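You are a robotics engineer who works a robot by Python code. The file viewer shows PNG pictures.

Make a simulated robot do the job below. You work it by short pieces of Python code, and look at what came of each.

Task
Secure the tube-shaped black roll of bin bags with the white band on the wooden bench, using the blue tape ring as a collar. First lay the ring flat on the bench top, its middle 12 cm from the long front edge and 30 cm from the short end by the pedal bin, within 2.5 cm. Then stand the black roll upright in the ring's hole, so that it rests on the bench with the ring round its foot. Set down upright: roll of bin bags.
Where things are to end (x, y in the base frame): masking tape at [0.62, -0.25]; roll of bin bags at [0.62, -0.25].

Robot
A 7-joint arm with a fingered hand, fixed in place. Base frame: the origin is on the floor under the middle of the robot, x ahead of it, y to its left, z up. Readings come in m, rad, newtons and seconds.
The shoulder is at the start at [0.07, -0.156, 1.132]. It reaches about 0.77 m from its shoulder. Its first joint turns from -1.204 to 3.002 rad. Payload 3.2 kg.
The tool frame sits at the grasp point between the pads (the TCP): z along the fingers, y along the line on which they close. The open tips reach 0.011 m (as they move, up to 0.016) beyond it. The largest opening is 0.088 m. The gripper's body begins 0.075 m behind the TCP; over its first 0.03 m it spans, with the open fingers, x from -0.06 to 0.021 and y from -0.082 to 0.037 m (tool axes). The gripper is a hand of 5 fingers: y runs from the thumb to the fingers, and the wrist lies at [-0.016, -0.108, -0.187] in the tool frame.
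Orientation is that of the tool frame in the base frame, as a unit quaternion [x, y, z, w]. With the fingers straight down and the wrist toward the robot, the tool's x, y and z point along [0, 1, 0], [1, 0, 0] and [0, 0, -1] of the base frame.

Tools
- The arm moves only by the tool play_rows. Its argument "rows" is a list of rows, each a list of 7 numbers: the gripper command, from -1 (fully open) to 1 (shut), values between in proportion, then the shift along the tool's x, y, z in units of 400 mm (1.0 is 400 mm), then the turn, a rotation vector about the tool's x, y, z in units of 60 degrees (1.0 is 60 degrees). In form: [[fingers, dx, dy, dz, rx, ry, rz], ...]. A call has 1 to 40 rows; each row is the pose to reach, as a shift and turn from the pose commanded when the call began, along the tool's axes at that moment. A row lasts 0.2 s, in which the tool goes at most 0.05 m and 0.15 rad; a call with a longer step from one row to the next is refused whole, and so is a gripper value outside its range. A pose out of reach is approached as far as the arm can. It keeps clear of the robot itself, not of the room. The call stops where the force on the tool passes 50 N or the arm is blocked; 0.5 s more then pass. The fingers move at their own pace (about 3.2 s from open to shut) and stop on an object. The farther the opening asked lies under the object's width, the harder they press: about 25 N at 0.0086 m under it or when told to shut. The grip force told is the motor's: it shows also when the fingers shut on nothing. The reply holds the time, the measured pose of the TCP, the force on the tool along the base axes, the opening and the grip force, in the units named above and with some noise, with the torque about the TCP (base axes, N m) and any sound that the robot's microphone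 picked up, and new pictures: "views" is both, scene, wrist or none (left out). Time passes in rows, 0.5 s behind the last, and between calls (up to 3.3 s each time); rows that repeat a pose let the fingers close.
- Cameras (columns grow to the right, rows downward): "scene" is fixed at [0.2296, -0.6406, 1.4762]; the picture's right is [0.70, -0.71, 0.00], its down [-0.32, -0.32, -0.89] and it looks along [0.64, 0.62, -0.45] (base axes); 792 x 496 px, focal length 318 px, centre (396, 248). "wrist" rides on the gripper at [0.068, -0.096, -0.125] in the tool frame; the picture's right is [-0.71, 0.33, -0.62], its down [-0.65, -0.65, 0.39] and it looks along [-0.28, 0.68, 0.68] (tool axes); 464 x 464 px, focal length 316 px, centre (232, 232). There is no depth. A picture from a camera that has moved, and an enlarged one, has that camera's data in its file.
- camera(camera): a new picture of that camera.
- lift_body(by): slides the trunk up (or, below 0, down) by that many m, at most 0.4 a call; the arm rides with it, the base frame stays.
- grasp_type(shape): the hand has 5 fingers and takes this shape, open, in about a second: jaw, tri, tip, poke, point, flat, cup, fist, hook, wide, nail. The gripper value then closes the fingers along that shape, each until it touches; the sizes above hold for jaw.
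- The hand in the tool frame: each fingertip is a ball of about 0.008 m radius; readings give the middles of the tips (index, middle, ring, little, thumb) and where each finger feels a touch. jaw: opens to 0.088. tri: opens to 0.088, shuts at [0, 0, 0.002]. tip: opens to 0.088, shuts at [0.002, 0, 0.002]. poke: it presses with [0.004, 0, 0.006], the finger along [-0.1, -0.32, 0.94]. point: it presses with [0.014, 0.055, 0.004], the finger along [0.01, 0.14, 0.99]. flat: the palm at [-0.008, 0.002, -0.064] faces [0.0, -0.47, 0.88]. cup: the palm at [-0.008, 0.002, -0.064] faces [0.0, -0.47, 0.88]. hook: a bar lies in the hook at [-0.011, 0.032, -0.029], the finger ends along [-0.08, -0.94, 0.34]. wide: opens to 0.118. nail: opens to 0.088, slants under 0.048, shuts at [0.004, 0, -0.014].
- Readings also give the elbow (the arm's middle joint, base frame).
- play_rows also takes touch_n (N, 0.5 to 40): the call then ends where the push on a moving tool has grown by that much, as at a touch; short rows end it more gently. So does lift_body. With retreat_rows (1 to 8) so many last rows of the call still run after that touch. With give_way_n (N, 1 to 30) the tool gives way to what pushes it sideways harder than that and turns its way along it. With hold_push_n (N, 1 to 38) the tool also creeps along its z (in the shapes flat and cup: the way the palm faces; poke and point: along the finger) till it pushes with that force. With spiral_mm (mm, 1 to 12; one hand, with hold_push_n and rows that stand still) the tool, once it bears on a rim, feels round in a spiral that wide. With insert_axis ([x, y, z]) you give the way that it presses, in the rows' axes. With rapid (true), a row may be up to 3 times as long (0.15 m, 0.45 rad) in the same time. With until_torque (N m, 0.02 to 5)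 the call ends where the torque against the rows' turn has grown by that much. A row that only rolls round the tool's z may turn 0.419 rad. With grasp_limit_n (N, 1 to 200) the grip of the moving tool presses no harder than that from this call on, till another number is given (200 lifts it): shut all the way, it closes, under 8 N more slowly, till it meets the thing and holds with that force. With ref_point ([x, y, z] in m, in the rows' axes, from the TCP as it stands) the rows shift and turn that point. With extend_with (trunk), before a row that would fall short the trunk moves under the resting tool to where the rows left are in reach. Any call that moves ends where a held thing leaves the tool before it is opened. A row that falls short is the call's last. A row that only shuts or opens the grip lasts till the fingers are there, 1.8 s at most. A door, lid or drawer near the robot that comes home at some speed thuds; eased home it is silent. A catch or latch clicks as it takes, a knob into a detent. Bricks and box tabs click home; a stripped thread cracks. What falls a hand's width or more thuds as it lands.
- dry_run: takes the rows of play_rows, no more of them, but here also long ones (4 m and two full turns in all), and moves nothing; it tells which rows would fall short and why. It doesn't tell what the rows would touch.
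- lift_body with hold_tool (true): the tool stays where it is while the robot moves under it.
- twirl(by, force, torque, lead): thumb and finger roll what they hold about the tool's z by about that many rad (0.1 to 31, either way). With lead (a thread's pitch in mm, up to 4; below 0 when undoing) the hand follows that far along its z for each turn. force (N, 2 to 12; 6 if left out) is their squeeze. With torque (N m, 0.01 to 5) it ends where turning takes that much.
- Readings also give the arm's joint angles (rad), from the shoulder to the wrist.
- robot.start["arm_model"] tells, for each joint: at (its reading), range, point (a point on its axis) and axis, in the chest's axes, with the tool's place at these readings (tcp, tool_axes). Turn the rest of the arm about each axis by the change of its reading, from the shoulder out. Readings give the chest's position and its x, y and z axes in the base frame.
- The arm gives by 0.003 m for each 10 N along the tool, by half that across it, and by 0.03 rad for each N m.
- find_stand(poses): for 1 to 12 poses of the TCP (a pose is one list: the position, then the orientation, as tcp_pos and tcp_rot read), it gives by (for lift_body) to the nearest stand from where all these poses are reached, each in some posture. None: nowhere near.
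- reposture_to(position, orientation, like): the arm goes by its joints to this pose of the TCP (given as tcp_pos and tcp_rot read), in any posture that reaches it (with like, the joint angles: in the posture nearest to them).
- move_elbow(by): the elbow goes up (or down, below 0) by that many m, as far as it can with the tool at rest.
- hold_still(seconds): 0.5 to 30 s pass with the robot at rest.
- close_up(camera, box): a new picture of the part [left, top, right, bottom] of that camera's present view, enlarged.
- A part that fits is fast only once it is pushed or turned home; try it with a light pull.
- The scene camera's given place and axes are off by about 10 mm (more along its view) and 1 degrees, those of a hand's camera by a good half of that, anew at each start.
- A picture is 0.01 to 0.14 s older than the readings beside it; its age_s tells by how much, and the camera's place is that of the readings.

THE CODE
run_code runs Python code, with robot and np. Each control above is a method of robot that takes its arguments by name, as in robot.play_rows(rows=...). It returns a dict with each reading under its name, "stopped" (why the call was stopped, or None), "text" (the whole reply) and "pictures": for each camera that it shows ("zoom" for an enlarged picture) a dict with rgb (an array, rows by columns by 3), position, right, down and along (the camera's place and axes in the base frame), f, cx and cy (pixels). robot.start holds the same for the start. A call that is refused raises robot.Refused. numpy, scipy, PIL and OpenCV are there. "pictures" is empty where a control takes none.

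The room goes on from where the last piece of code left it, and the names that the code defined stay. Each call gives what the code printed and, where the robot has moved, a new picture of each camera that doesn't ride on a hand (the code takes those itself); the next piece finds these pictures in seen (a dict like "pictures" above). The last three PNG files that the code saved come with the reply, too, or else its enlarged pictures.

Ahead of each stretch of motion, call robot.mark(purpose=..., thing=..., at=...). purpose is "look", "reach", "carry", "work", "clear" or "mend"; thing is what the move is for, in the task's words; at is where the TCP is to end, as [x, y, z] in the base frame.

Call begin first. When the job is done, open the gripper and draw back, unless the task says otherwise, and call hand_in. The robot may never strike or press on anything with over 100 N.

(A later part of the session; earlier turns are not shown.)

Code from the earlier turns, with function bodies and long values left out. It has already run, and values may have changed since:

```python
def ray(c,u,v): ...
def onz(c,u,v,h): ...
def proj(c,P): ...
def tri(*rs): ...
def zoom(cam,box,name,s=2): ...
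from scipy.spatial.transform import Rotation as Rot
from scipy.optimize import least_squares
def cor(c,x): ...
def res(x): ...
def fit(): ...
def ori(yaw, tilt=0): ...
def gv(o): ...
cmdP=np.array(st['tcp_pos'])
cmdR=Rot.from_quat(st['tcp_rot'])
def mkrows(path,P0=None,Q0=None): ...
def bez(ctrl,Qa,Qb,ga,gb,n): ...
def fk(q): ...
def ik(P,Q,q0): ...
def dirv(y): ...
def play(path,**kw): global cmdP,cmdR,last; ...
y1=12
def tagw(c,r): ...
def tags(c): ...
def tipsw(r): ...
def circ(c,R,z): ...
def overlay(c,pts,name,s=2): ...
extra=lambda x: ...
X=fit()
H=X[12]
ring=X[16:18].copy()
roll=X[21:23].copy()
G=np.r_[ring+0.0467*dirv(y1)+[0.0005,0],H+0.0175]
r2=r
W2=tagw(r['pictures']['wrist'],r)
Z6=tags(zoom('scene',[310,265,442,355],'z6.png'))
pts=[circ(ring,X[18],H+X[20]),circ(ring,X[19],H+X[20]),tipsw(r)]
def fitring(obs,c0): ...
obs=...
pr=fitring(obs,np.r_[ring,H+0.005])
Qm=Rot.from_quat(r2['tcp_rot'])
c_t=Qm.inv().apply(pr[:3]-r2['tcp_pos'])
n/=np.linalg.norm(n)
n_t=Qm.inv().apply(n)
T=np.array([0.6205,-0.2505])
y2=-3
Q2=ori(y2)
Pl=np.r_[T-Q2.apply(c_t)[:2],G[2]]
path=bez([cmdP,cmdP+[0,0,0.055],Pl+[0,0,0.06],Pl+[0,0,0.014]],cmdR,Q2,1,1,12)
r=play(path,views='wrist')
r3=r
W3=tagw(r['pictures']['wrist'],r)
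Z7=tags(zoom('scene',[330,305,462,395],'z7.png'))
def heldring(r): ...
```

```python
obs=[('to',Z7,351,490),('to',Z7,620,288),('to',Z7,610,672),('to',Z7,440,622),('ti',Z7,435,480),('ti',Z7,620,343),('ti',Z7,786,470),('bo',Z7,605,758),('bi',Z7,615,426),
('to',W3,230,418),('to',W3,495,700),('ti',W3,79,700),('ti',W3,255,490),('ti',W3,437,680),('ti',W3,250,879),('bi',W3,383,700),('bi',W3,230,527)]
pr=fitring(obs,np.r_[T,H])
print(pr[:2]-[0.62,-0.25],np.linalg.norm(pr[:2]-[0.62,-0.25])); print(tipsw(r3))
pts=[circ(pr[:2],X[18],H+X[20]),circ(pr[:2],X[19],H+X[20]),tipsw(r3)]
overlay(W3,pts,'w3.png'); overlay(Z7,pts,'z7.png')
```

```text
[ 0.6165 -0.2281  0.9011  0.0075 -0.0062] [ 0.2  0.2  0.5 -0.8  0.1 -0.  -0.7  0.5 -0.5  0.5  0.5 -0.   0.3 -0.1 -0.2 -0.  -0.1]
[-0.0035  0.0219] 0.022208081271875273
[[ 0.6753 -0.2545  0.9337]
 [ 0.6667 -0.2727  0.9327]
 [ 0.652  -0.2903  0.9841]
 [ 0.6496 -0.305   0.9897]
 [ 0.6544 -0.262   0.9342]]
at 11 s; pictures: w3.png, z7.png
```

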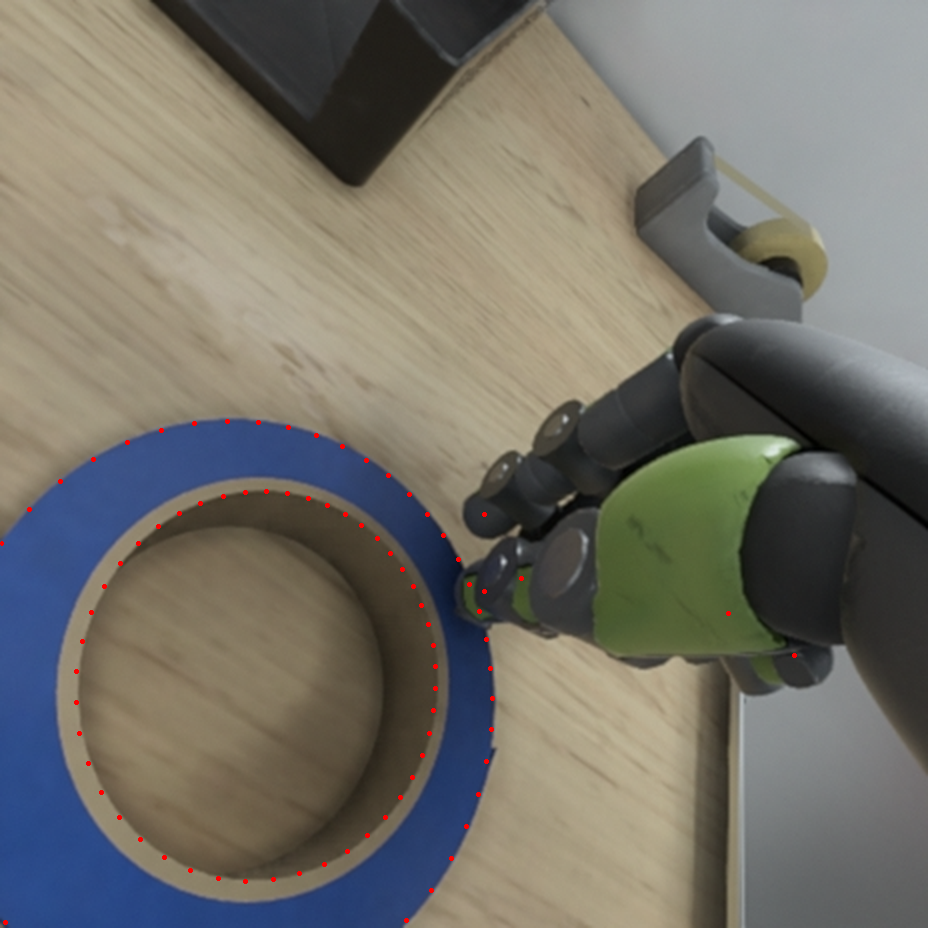

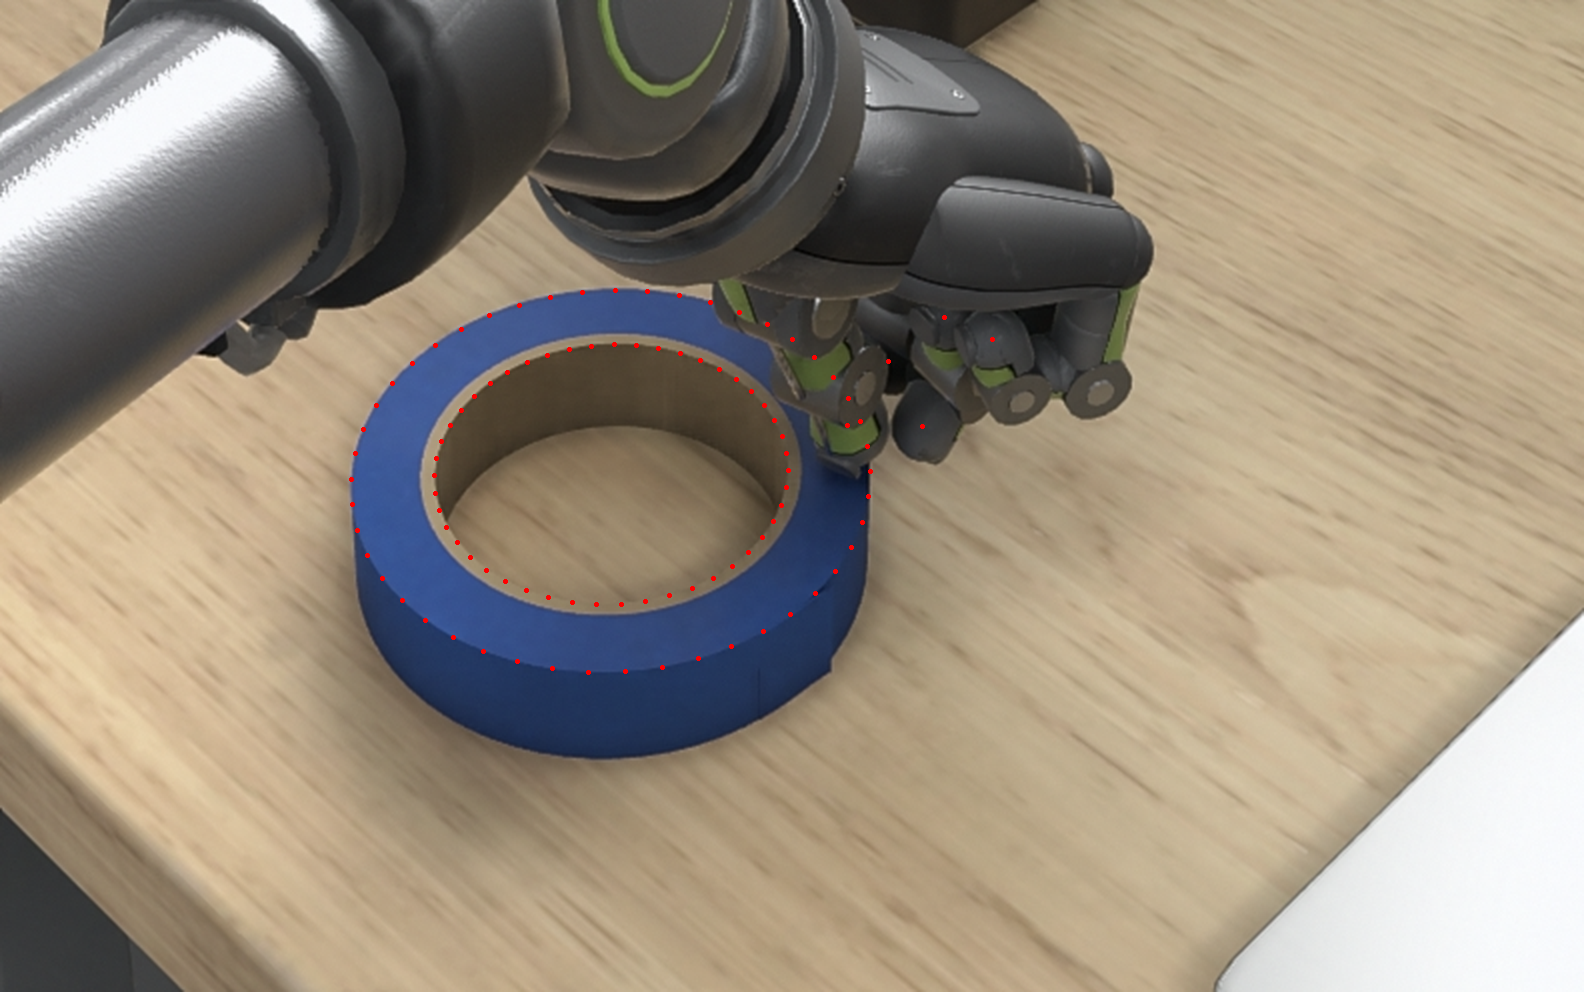

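```python
rc=pr[:2].copy(); u=(T-rc)/np.linalg.norm(T-rc)
g=gv(0.013); zt=H+0.0165
mid=Q2.apply([-0.0097,0.0145,0])[:2]
A=np.r_[rc+u*0.020-mid+[0.001,0],zt]
Bp=np.r_[T+u*0.0295-mid,zt]
print(A,Bp)
robot.mark(purpose='mend',thing='blue tape ring',at=Bp.tolist())
path=bez([cmdP,cmdP+[0,0,0.022],A+[0,0,0.048],A+[0,0,0.02],A],cmdR,Q2,g,g,9)
r=play(path)
if not r['stopped']:
    mid=(tipsw(r)[1]-r['tcp_pos'])[:2]
    Bp=np.r_[T+u*0.0295-mid,zt]
    r=play(bez([cmdP,Bp],cmdR,Q2,g,g,7),views='wrist',touch_n=8)
    r4=r; W4=tagw(r['pictures']['wrist'],r)
    Z8=tags(zoom('scene',[330,305,462,395],'z8.png'))
    pts=[circ(T,X[18],H+X[20]),circ(T,X[19],H+X[20]),tipsw(r)]
    overlay(W4,pts,'w4.png'); overlay(Z8,pts,'z8.png')
```

```text
[ 0.607  -0.2373  0.917 ] [ 0.6118 -0.2691  0.917 ]
time_s: 13.5
tcp_pos: [0.6079, -0.2398, 0.9172]
tcp_rot: [0.725, 0.689, 0.001, -0.002]
force: [0.3, 0.5, 0.4]
wrist_torque: [0.03, 0.0, 0.03]
opening: 0.0136
grip_force: 0.0
shape: tri
fingertips: [[0.0084, 0.0136, 0.0015], [-0.0091, 0.0138, 0.003], [-0.0274, -0.0048, -0.0481], [-0.0421, -0.0067, -0.0534], [0.0003, -0.0153, 0.002]]
touch: [-, -, -, -, [-0.002, -0.0281, -0.0072]]
joint angles: [1.916, 0.998, 1.028, 1.524, 1.358, 0.796, -2.431]
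elbow: [0.2206, -0.3507, 1.1682]
joints allow a turn about the tool's z of: [1.745, -0.175]
trunk travel left (down, up): [-0.757, 0.083]
chest position: [-0.0002, -0.0014, 1.132]
chest axes: [[1.0, 0.0, -0.0009], [0.0, 1.0, 0.0015], [0.0009, -0.0015, 1.0]]
stopped None cmd [ 0.607  -0.2373  0.917 ]
time_s: 15.5
tcp_pos: [0.6121, -0.2702, 0.9152]
tcp_rot: [0.725, 0.689, 0.0, 0.001]
force: [-0.6, 0.6, 0.5]
wrist_torque: [0.04, -0.02, 0.02]
opening: 0.0135
grip_force: 0.0
shape: tri
fingertips: [[0.0084, 0.0136, 0.0015], [-0.0091, 0.0138, 0.003], [-0.0274, -0.0048, -0.0481], [-0.0421, -0.0067, -0.0534], [0.0003, -0.0153, 0.002]]
touch: [-, [-0.0134, 0.0329, -0.009], -, -, [-0.003, -0.0291, -0.0086]]
joint angles: [1.904, 1.026, 1.028, 1.45, 1.422, 0.764, -2.555]
elbow: [0.2192, -0.3555, 1.1651]
joints allow a turn about the tool's z of: [1.745, -0.175]
trunk travel left (down, up): [-0.757, 0.083]
chest position: [-0.0004, -0.0014, 1.132]
chest axes: [[1.0, 0.0, -0.0007], [0.0, 1.0, 0.0015], [0.0007, -0.0015, 1.0]]
stopped None cmd [ 0.6124 -0.2698  0.917 ]
at 15 s; pictures: scene, w4.png, z8.png
```

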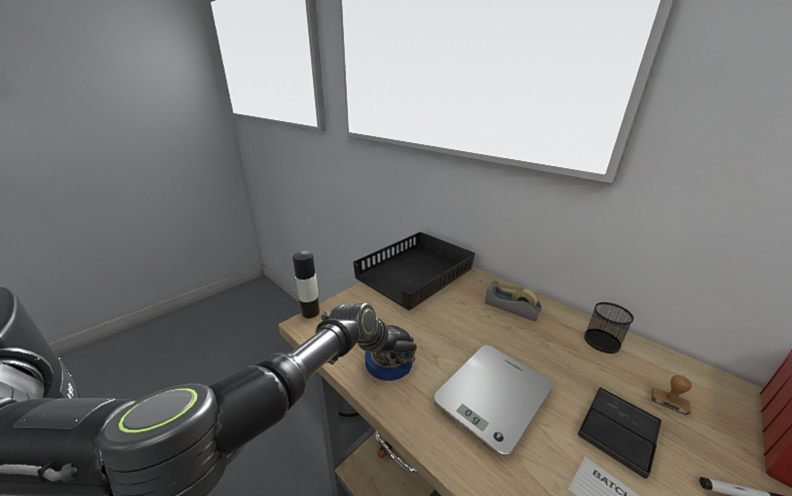

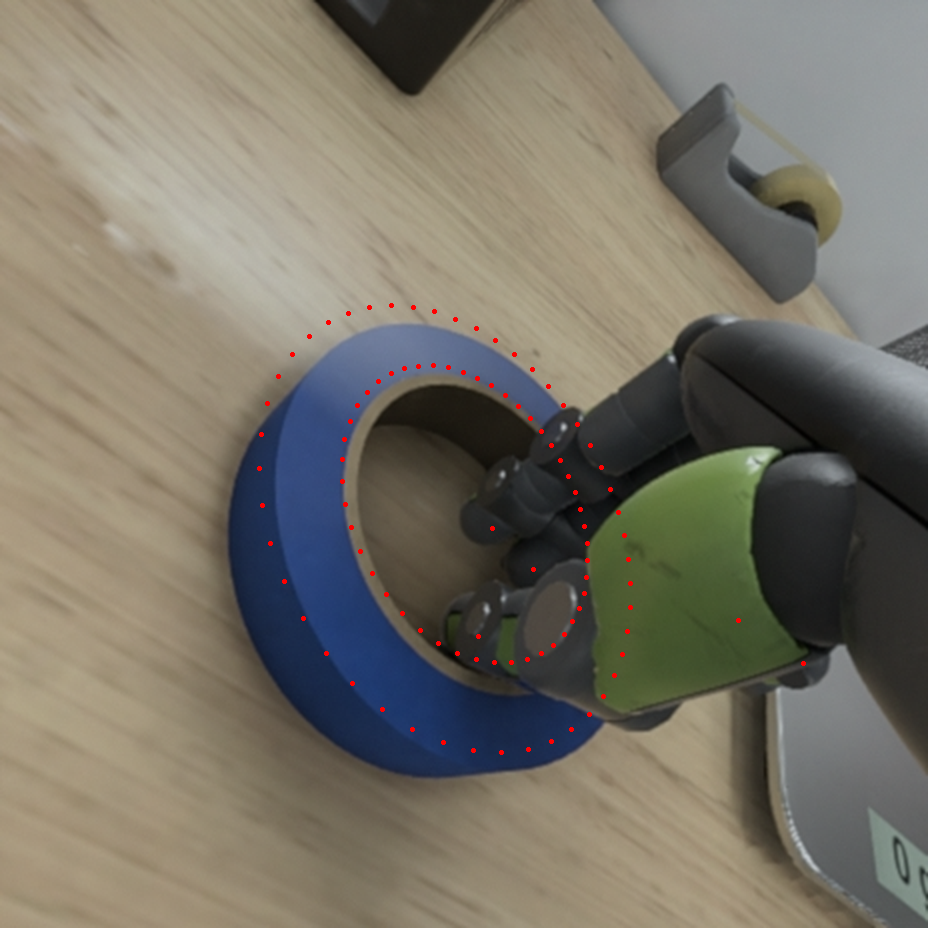

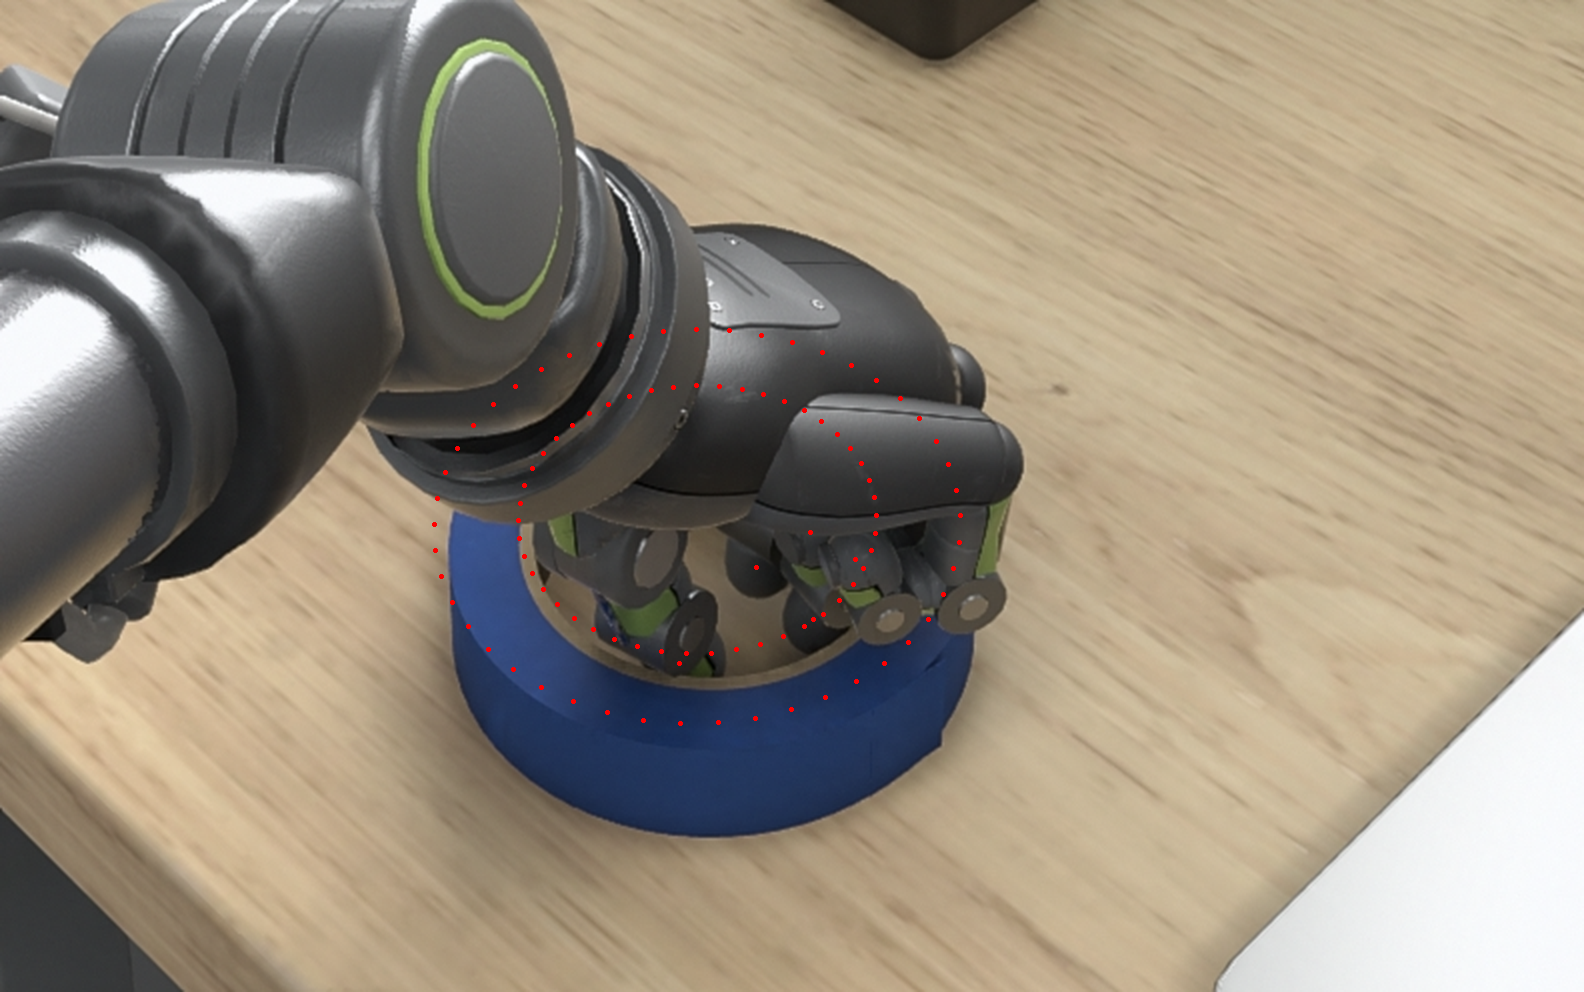

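```python
obs=[('to',Z8,448,560),('bo',Z8,715,837),('to',Z8,700,751),('to',W4,410,324),('to',W4,276,490),('ti',W4,435,384),('ti',W4,357,490),('bo',W4,229,540),('bo',W4,430,776),('bi',W4,400,425)]
pr=fitring(obs,np.r_[T,H]); rc=pr[:2].copy()
y3=8; Q3=ori(y3); top=H+X[26]
GR=np.r_[roll-Q3.apply([-0.005,0,0])[:2],top-0.032]
Hv=np.r_[GR[:2],top+0.035]
path=bez([cmdP,cmdP+[0.002,0.012,0.06],cmdP+[0,0.01,0.22],Hv+[0,-0.12,0.05],Hv],cmdR,Q3,g,-1,17)
k0=min(i for i,pp in enumerate(path) if pp[0][2]>0.96)
path=[(P,Q,g if i<=k0 else max(-1,g-(i-k0)*0.2)) for i,(P,Q,_) in enumerate(path)]
for P,Q,gg in path: print(P,round(gg,2))
dr=robot.dry_run(rows=mkrows(path+[(GR,Q3,-1)]))['text']; print(dr)
if np.linalg.norm(rc-[0.62,-0.25])<0.013 and dr.startswith('every'):
    robot.mark(purpose='reach',thing='roll of bin bags',at=GR.tolist())
    r=play(path)
    r=robot.grasp_type(shape='jaw'); print(r['text']); r5=r
    W5=tagw(robot.camera(camera='wrist')['pictures']['wrist'],r)
    Z9=tags(zoom('scene',[220,205,420,330],'z9.png'))
    pts=[circ(roll,X[23],top-0.005),circ(roll,X[23],H+X[25]),circ(roll,X[23],H),tipsw(r)]
    overlay(W5,pts,'w5.png'); overlay(Z9,pts,'z9.png')
    Z10=tags(zoom('scene',[330,315,462,405],'z10.png'))
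    overlay(Z10,[circ(rc,X[18],H+X[20]),circ(rc,X[19],H+X[20])],'z10.png')
```

```text
[ 0.6197 -0.2554  0.8983 -0.0004 -0.017 ] [ 0.   0.2 -0.1  0.2  0.2  0.1 -0.2 -0.1 -0.1 -0.2]
[ 0.6125 -0.269   0.9213] 0.7
[ 0.6128 -0.267   0.9336] 0.7
[ 0.6129 -0.264   0.9527] 0.7
[ 0.6126 -0.2593  0.9775] 0.7
[ 0.6117 -0.2514  1.0066] 0.5
[ 0.61   -0.2388  1.0379] 0.3
[ 0.6074 -0.2199  1.069 ] 0.1
[ 0.604  -0.1942  1.0969] -0.1
[ 0.6001 -0.1629  1.119 ] -0.3
[ 0.5962 -0.1281  1.134 ] -0.5
[ 0.5926 -0.0927  1.1419] -0.7
[ 0.5898 -0.059   1.1439] -0.9
[ 0.5878 -0.0291  1.1417] -1
[ 0.5867 -0.0043  1.1369] -1
[0.5861 0.0143 1.1316] -1
[0.586  0.026  1.1273] -1
[0.586  0.03   1.1257] -1
every row is in reach
fingertips at the last pose, as now bent (base frame): [[0.599, 0.041, 1.056], [0.602, 0.022, 1.055], [0.585, 0.002, 1.106], [0.585, -0.012, 1.111], [0.572, 0.028, 1.056]]
time_s: 19.2
tcp_pos: [0.5865, 0.0311, 1.1229]
tcp_rot: [0.656, 0.755, -0.001, -0.001]
force: [0.7, -0.8, -0.1]
wrist_torque: [0.01, 0.0, 0.0]
opening: 0.0862
grip_force: 0.1
shape: tri
fingertips: [[0.0086, 0.0482, -0.001], [-0.0085, 0.0513, 0.0045], [-0.0274, -0.0048, -0.0481], [-0.0421, -0.0067, -0.0534], [0.0003, -0.0529, 0.0016]]
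joint angles: [2.175, 0.353, 1.292, 1.29, 1.672, 1.215, -2.335]
elbow: [0.2759, -0.2154, 1.2645]
joints allow a turn about the tool's z of: [1.047, -0.524]
trunk travel left (down, up): [-0.757, 0.083]
chest position: [0.0009, -0.0004, 1.1314]
chest axes: [[1.0, 0.0, -0.001], [0.0, 1.0, 0.0007], [0.001, -0.0007, 1.0]]
stopped None cmd [0.586  0.03   1.1257]
time_s: 20.1
tcp_pos: [0.5865, 0.0309, 1.123]
tcp_rot: [0.656, 0.755, -0.001, -0.001]
force: [-0.1, -0.3, 0.5]
wrist_torque: [-0.01, 0.0, 0.0]
opening: 0.0863
grip_force: 0.1
shape: jaw
fingertips: [[0.0086, 0.0482, -0.001], [-0.0085, 0.0513, 0.0045], [-0.0282, 0.0418, 0.0012], [-0.0456, 0.0399, -0.0155], [0.0003, -0.0529, 0.0016]]
joint angles: [2.175, 0.354, 1.292, 1.29, 1.672, 1.215, -2.335]
elbow: [0.2735, -0.2183, 1.2627]
trunk travel left (down, up): [-0.757, 0.083]
chest position: [0.001, -0.0004, 1.1314]
chest axes: [[1.0, 0.0, -0.001], [0.0, 1.0, 0.0007], [0.001, -0.0007, 1.0]]
at 20 s; pictures: scene, w5.png, z9.png, z10.png
```

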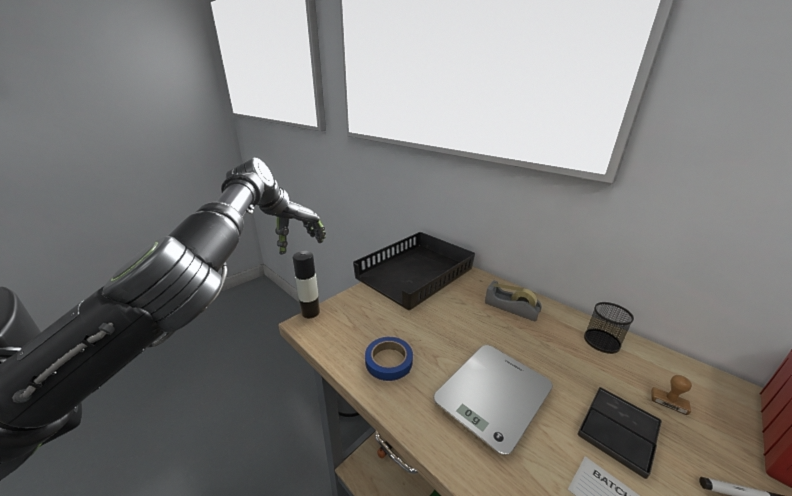

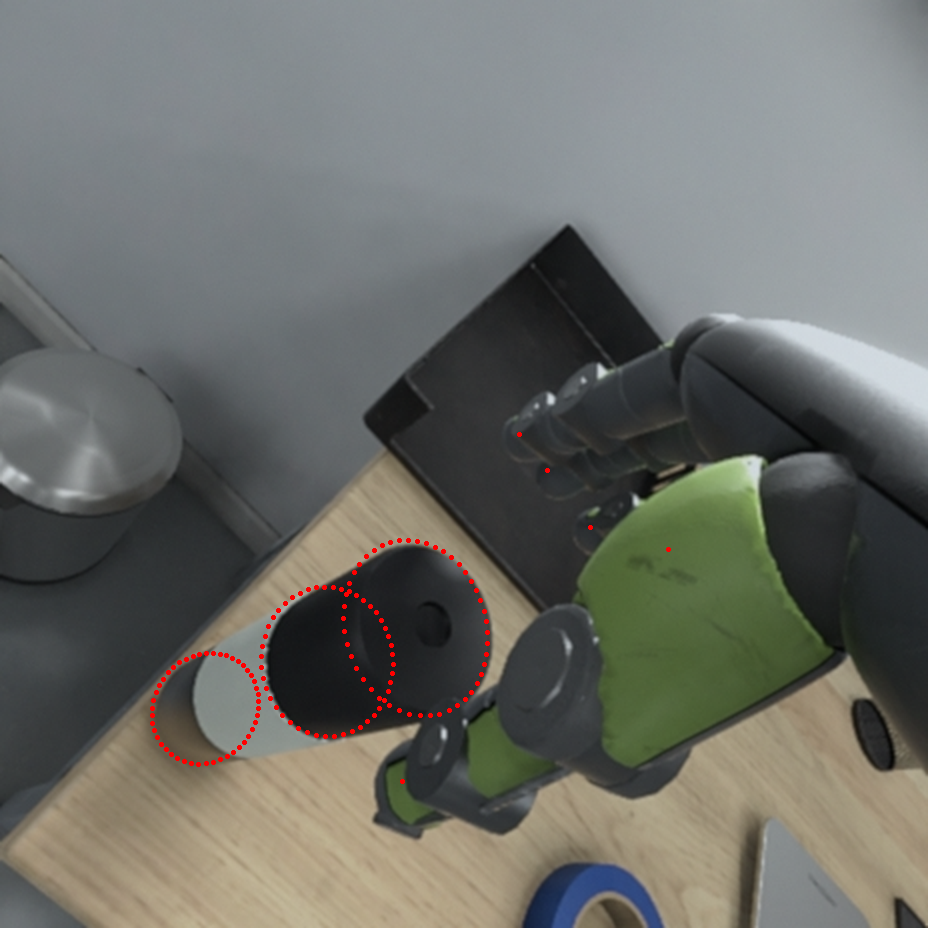

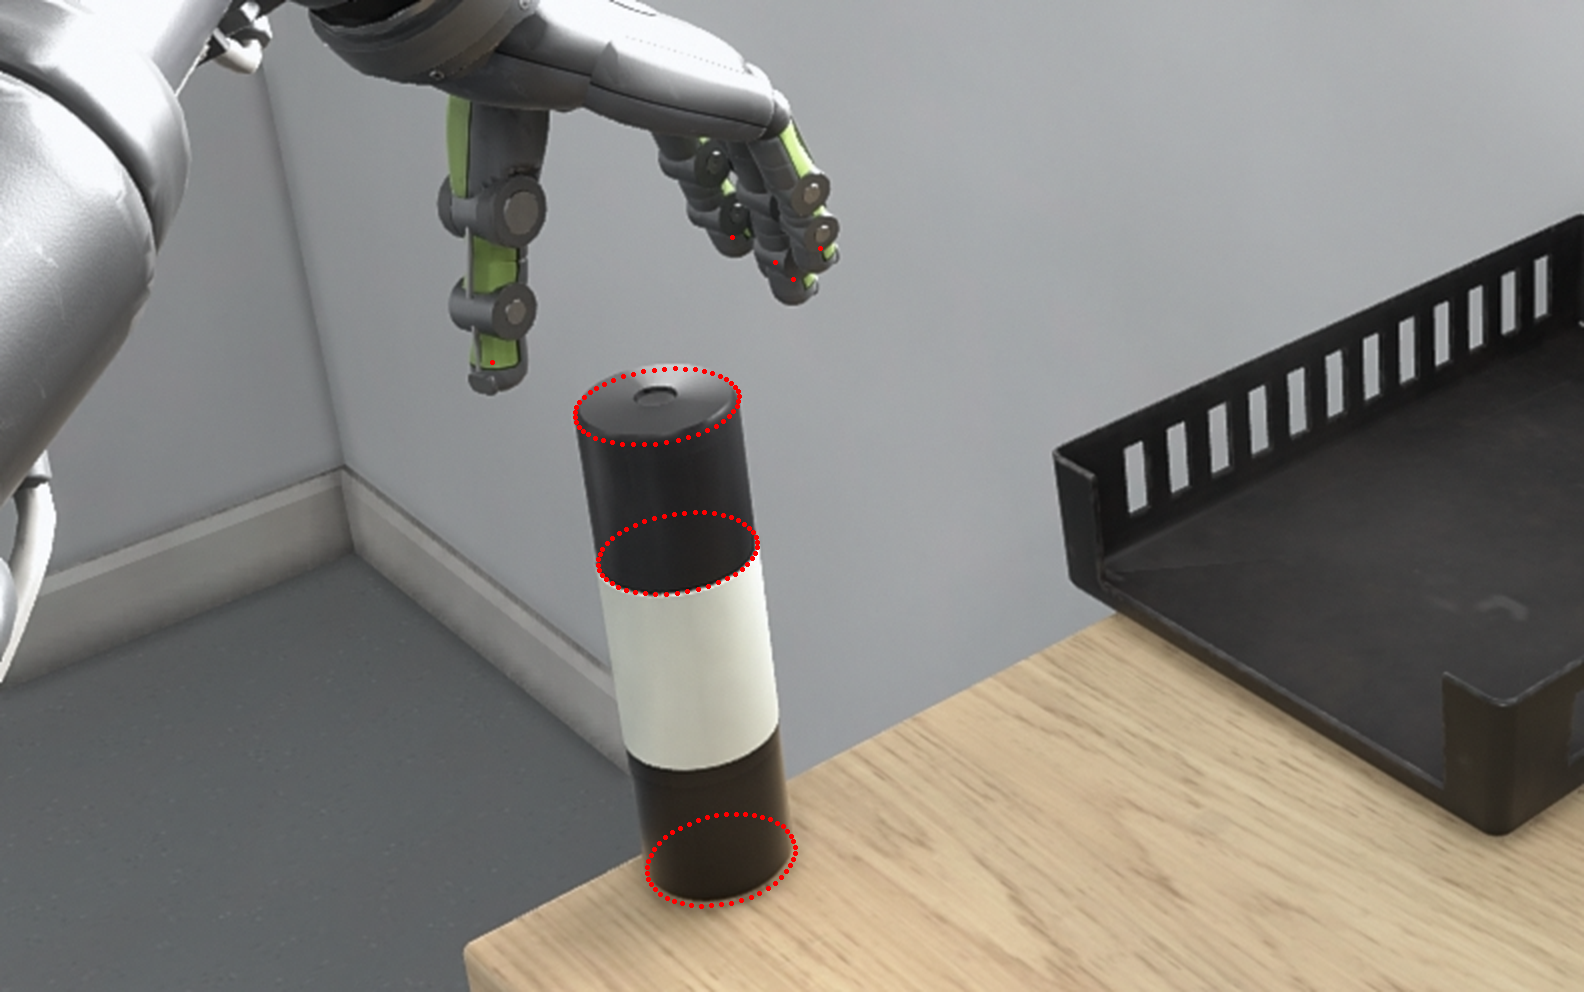

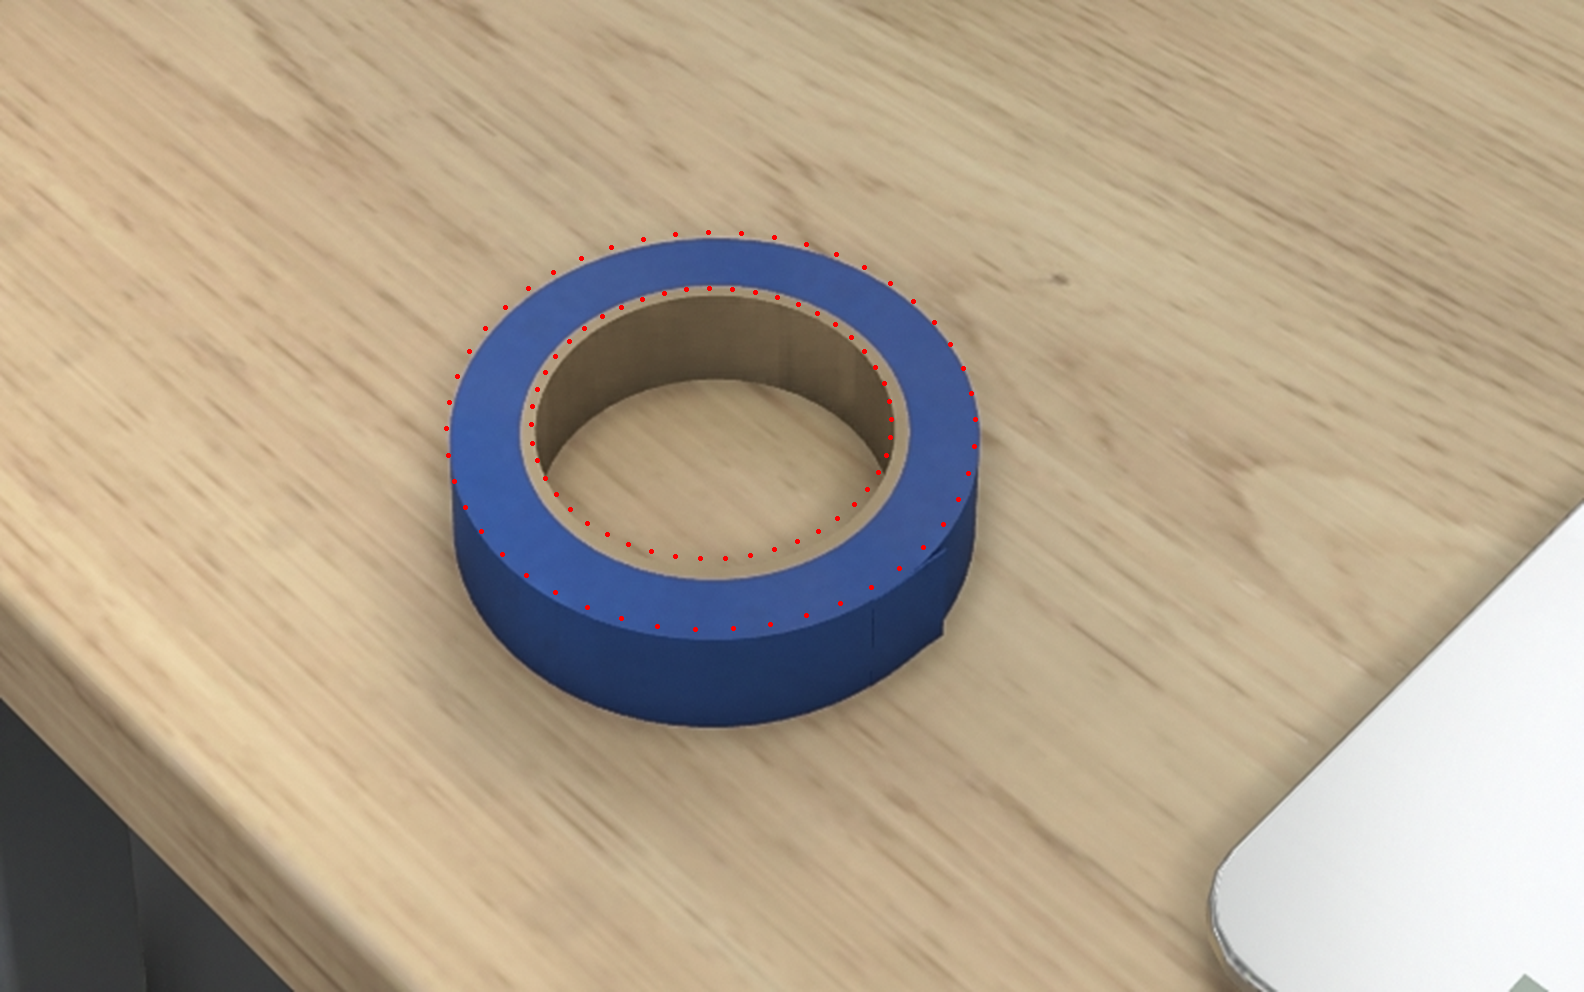

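```python
c=cor(Z10,X)
P=np.array([onz(c,u/2,v/2,H+X[20])[:2] for u,v in [(450,437),(715,237),(980,437),(715,640)]])
rc=least_squares(lambda p:np.linalg.norm(P-p,axis=1)-X[18],rc).x; print('ring',rc)
tp,e=tri(ray(cor(W5,X),432/2,624/2),ray(cor(Z9,X),655/2,395/2)); print(tp,e)
roll2=(roll+tp[:2])/2
GR=np.r_[roll2-Q3.apply([-0.005,0,0])[:2]-[0.0003,0.0005],top-0.033]
robot.mark(purpose='reach',thing='roll of bin bags',at=GR.tolist())
path=bez([cmdP,GR],cmdR,Q3,-1,gv(0.068),7)+[(GR,Q3,1)]
r=play(path,views='wrist',grasp_limit_n=18); r6=r
W6=tagw(r['pictures']['wrist'],r)
Z11=tags(zoom('scene',[220,205,420,330],'z11.png'))
pts=[circ(roll,X[23],top-0.005),circ(roll,X[23],H+X[25]),circ(roll,X[23],H),tipsw(r)]
overlay(W6,pts,'w6.png'); overlay(Z11,pts,'z11.png')
```

```text
ring [ 0.6189 -0.2574]
[0.5858 0.024  1.0905] [np.float64(9.412705986506701e-05), np.float64(9.41270598648331e-05)]
time_s: 23.7
tcp_pos: [0.5858, 0.0313, 1.0582]
tcp_rot: [0.656, 0.755, -0.002, -0.001]
force: [-0.2, -0.7, 0.1]
wrist_torque: [-0.01, -0.02, -0.04]
opening: 0.049
grip_force: 18.2
shape: jaw
fingertips: [[0.0083, 0.0319, 0.0015], [-0.0098, 0.0333, 0.0041], [-0.0272, 0.0304, -0.0004], [-0.0445, 0.0302, -0.013], [0.0001, -0.0288, 0.0015]]
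touch: [[0.0069, 0.0253, -0.0335], [-0.0092, 0.0283, 0.0043], -, -, [-0.0012, -0.0231, 0.0024]]
joint angles: [2.108, 0.4, 1.215, 1.433, 1.573, 1.094, -2.211]
elbow: [0.2828, -0.2279, 1.2451]
joints allow a turn about the tool's z of: [1.222, -0.524]
trunk travel left (down, up): [-0.757, 0.083]
chest position: [0.0009, -0.0003, 1.1314]
chest axes: [[1.0, 0.0, -0.001], [0.0, 1.0, 0.0006], [0.001, -0.0006, 1.0]]
stopped None cmd [0.5853 0.029  1.0577]
at 24 s; pictures: scene, w6.png, z11.png
```

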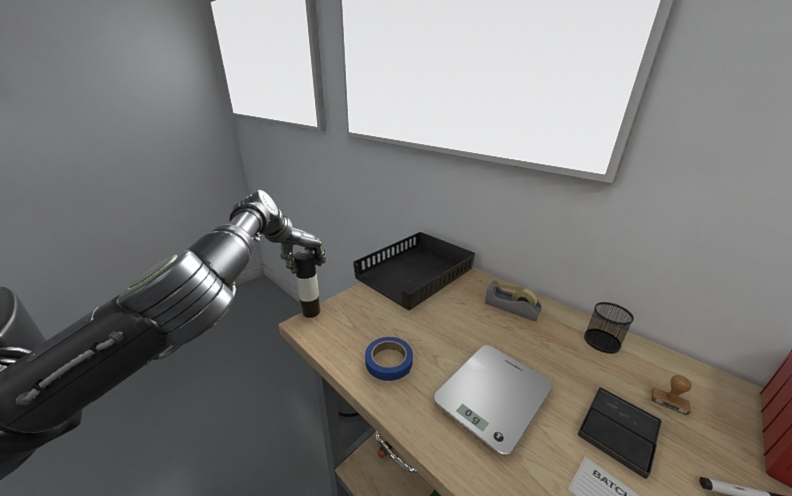

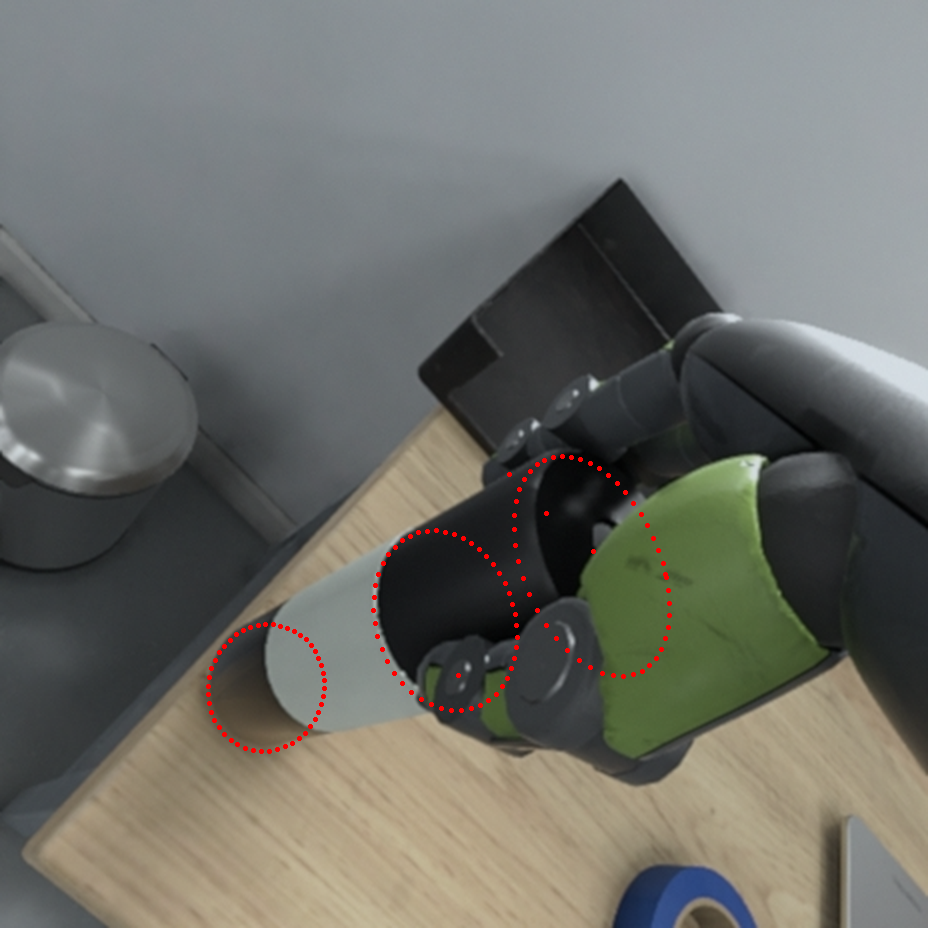

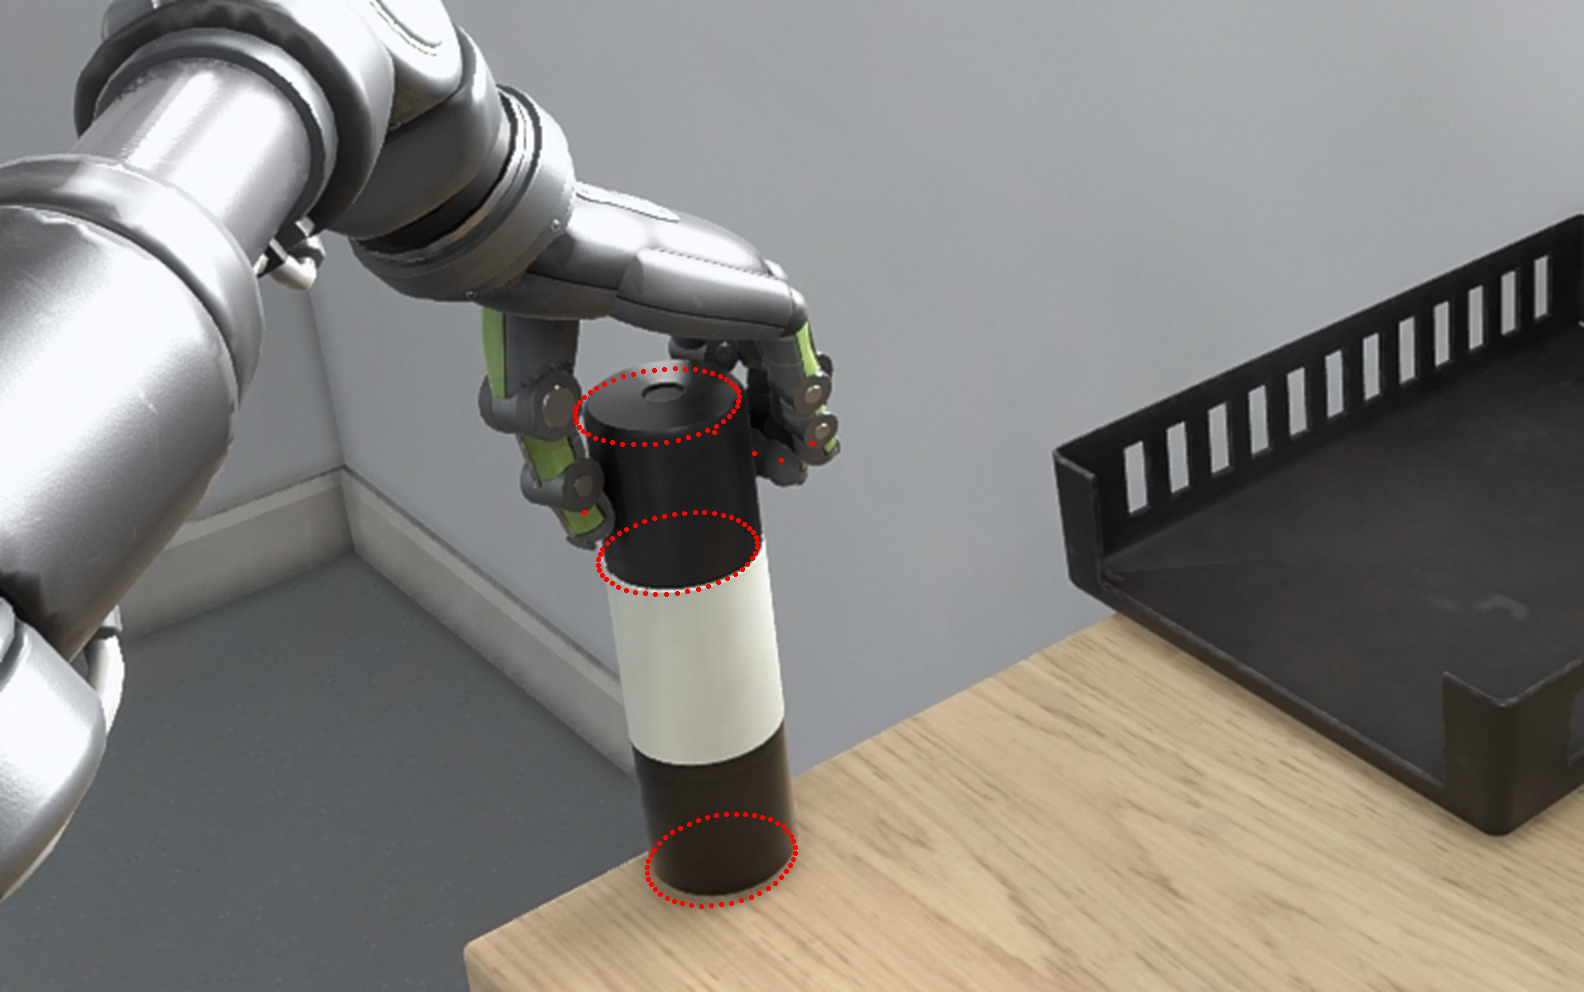

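```python
y4=-6; Q4=ori(y4); b_t=np.array([-0.0052,0.0026,0])
PL=np.r_[rc-Q4.apply(b_t)[:2],GR[2]]
path=bez([cmdP,cmdP+[0,-0.005,0.07],PL+[0,0.12,0.07],PL+[0,0.0,0.065],PL+[0,0,0.043]],cmdR,Q4,1,1,18)
print([tuple(np.round([P[1],P[2]-GR[2]],3).tolist()) for P,_,_ in path])
dr=robot.dry_run(rows=mkrows(path+[(PL,Q4,1)]))['text']; print(dr); assert dr.startswith('every')
robot.mark(purpose='carry',thing='roll of bin bags',at=PL.tolist())
r=play(path,views='wrist'); r7=r
W7=tagw(r['pictures']['wrist'],r)
Z12=tags(zoom('scene',[290,260,490,385],'z12.png'))
def heldroll(r):
    Qm=Rot.from_quat(r['tcp_rot']); return [np.array(r['tcp_pos'])+Qm.apply(circ(b_t,X[23],z)) for z in(-0.028,0.028,0.098,0.157)]
pts=heldroll(r)+[circ(rc,X[19],H+X[20])]
overlay(W7,pts,'w7.png'); overlay(Z12,pts,'z12.png')
```

```text
[(0.029, 0.003), (0.027, 0.01), (0.021, 0.021), (0.009, 0.033), (-0.007, 0.042), (-0.028, 0.05), (-0.051, 0.055), (-0.076, 0.059), (-0.102, 0.062), (-0.127, 0.063), (-0.152, 0.063), (-0.176, 0.062), (-0.198, 0.061), (-0.218, 0.058), (-0.234, 0.055), (-0.245, 0.051), (-0.251, 0.046), (-0.252, 0.043)]
every row is in reach
fingertips at the last pose, as now bent (base frame): [[0.65, -0.246, 1.056], [0.649, -0.265, 1.054], [0.644, -0.282, 1.058], [0.643, -0.3, 1.071], [0.589, -0.249, 1.056]]
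time_s: 27.8
tcp_pos: [0.6161, -0.2533, 1.1015]
tcp_rot: [0.742, 0.67, -0.001, 0.001]
force: [-0.6, -0.1, -1.3]
wrist_torque: [-0.02, 0.0, 0.01]
opening: 0.0463
grip_force: 17.9
shape: jaw
fingertips: [[0.0092, 0.0336, 0.0024], [-0.0098, 0.0333, 0.0041], [-0.0272, 0.0304, -0.0004], [-0.0445, 0.0302, -0.013], [0.0001, -0.0288, 0.0015]]
touch: [[0.006, 0.0241, -0.0329], [-0.0088, 0.0285, 0.0039], -, -, [-0.0012, -0.023, 0.0012]]
joint angles: [2.192, 0.894, 1.155, 1.297, 1.614, 1.173, -2.653]
elbow: [0.2209, -0.333, 1.2263]
joints allow a turn about the tool's z of: [1.396, -0.175]
trunk travel left (down, up): [-0.757, 0.083]
chest position: [0.0014, -0.0014, 1.1309]
chest axes: [[1.0, 0.0, -0.0013], [0.0, 1.0, 0.0017], [0.0013, -0.0017, 1.0]]
stopped None cmd [ 0.6168 -0.252   1.1007]
at 28 s; pictures: scene, w7.png, z12.png
```

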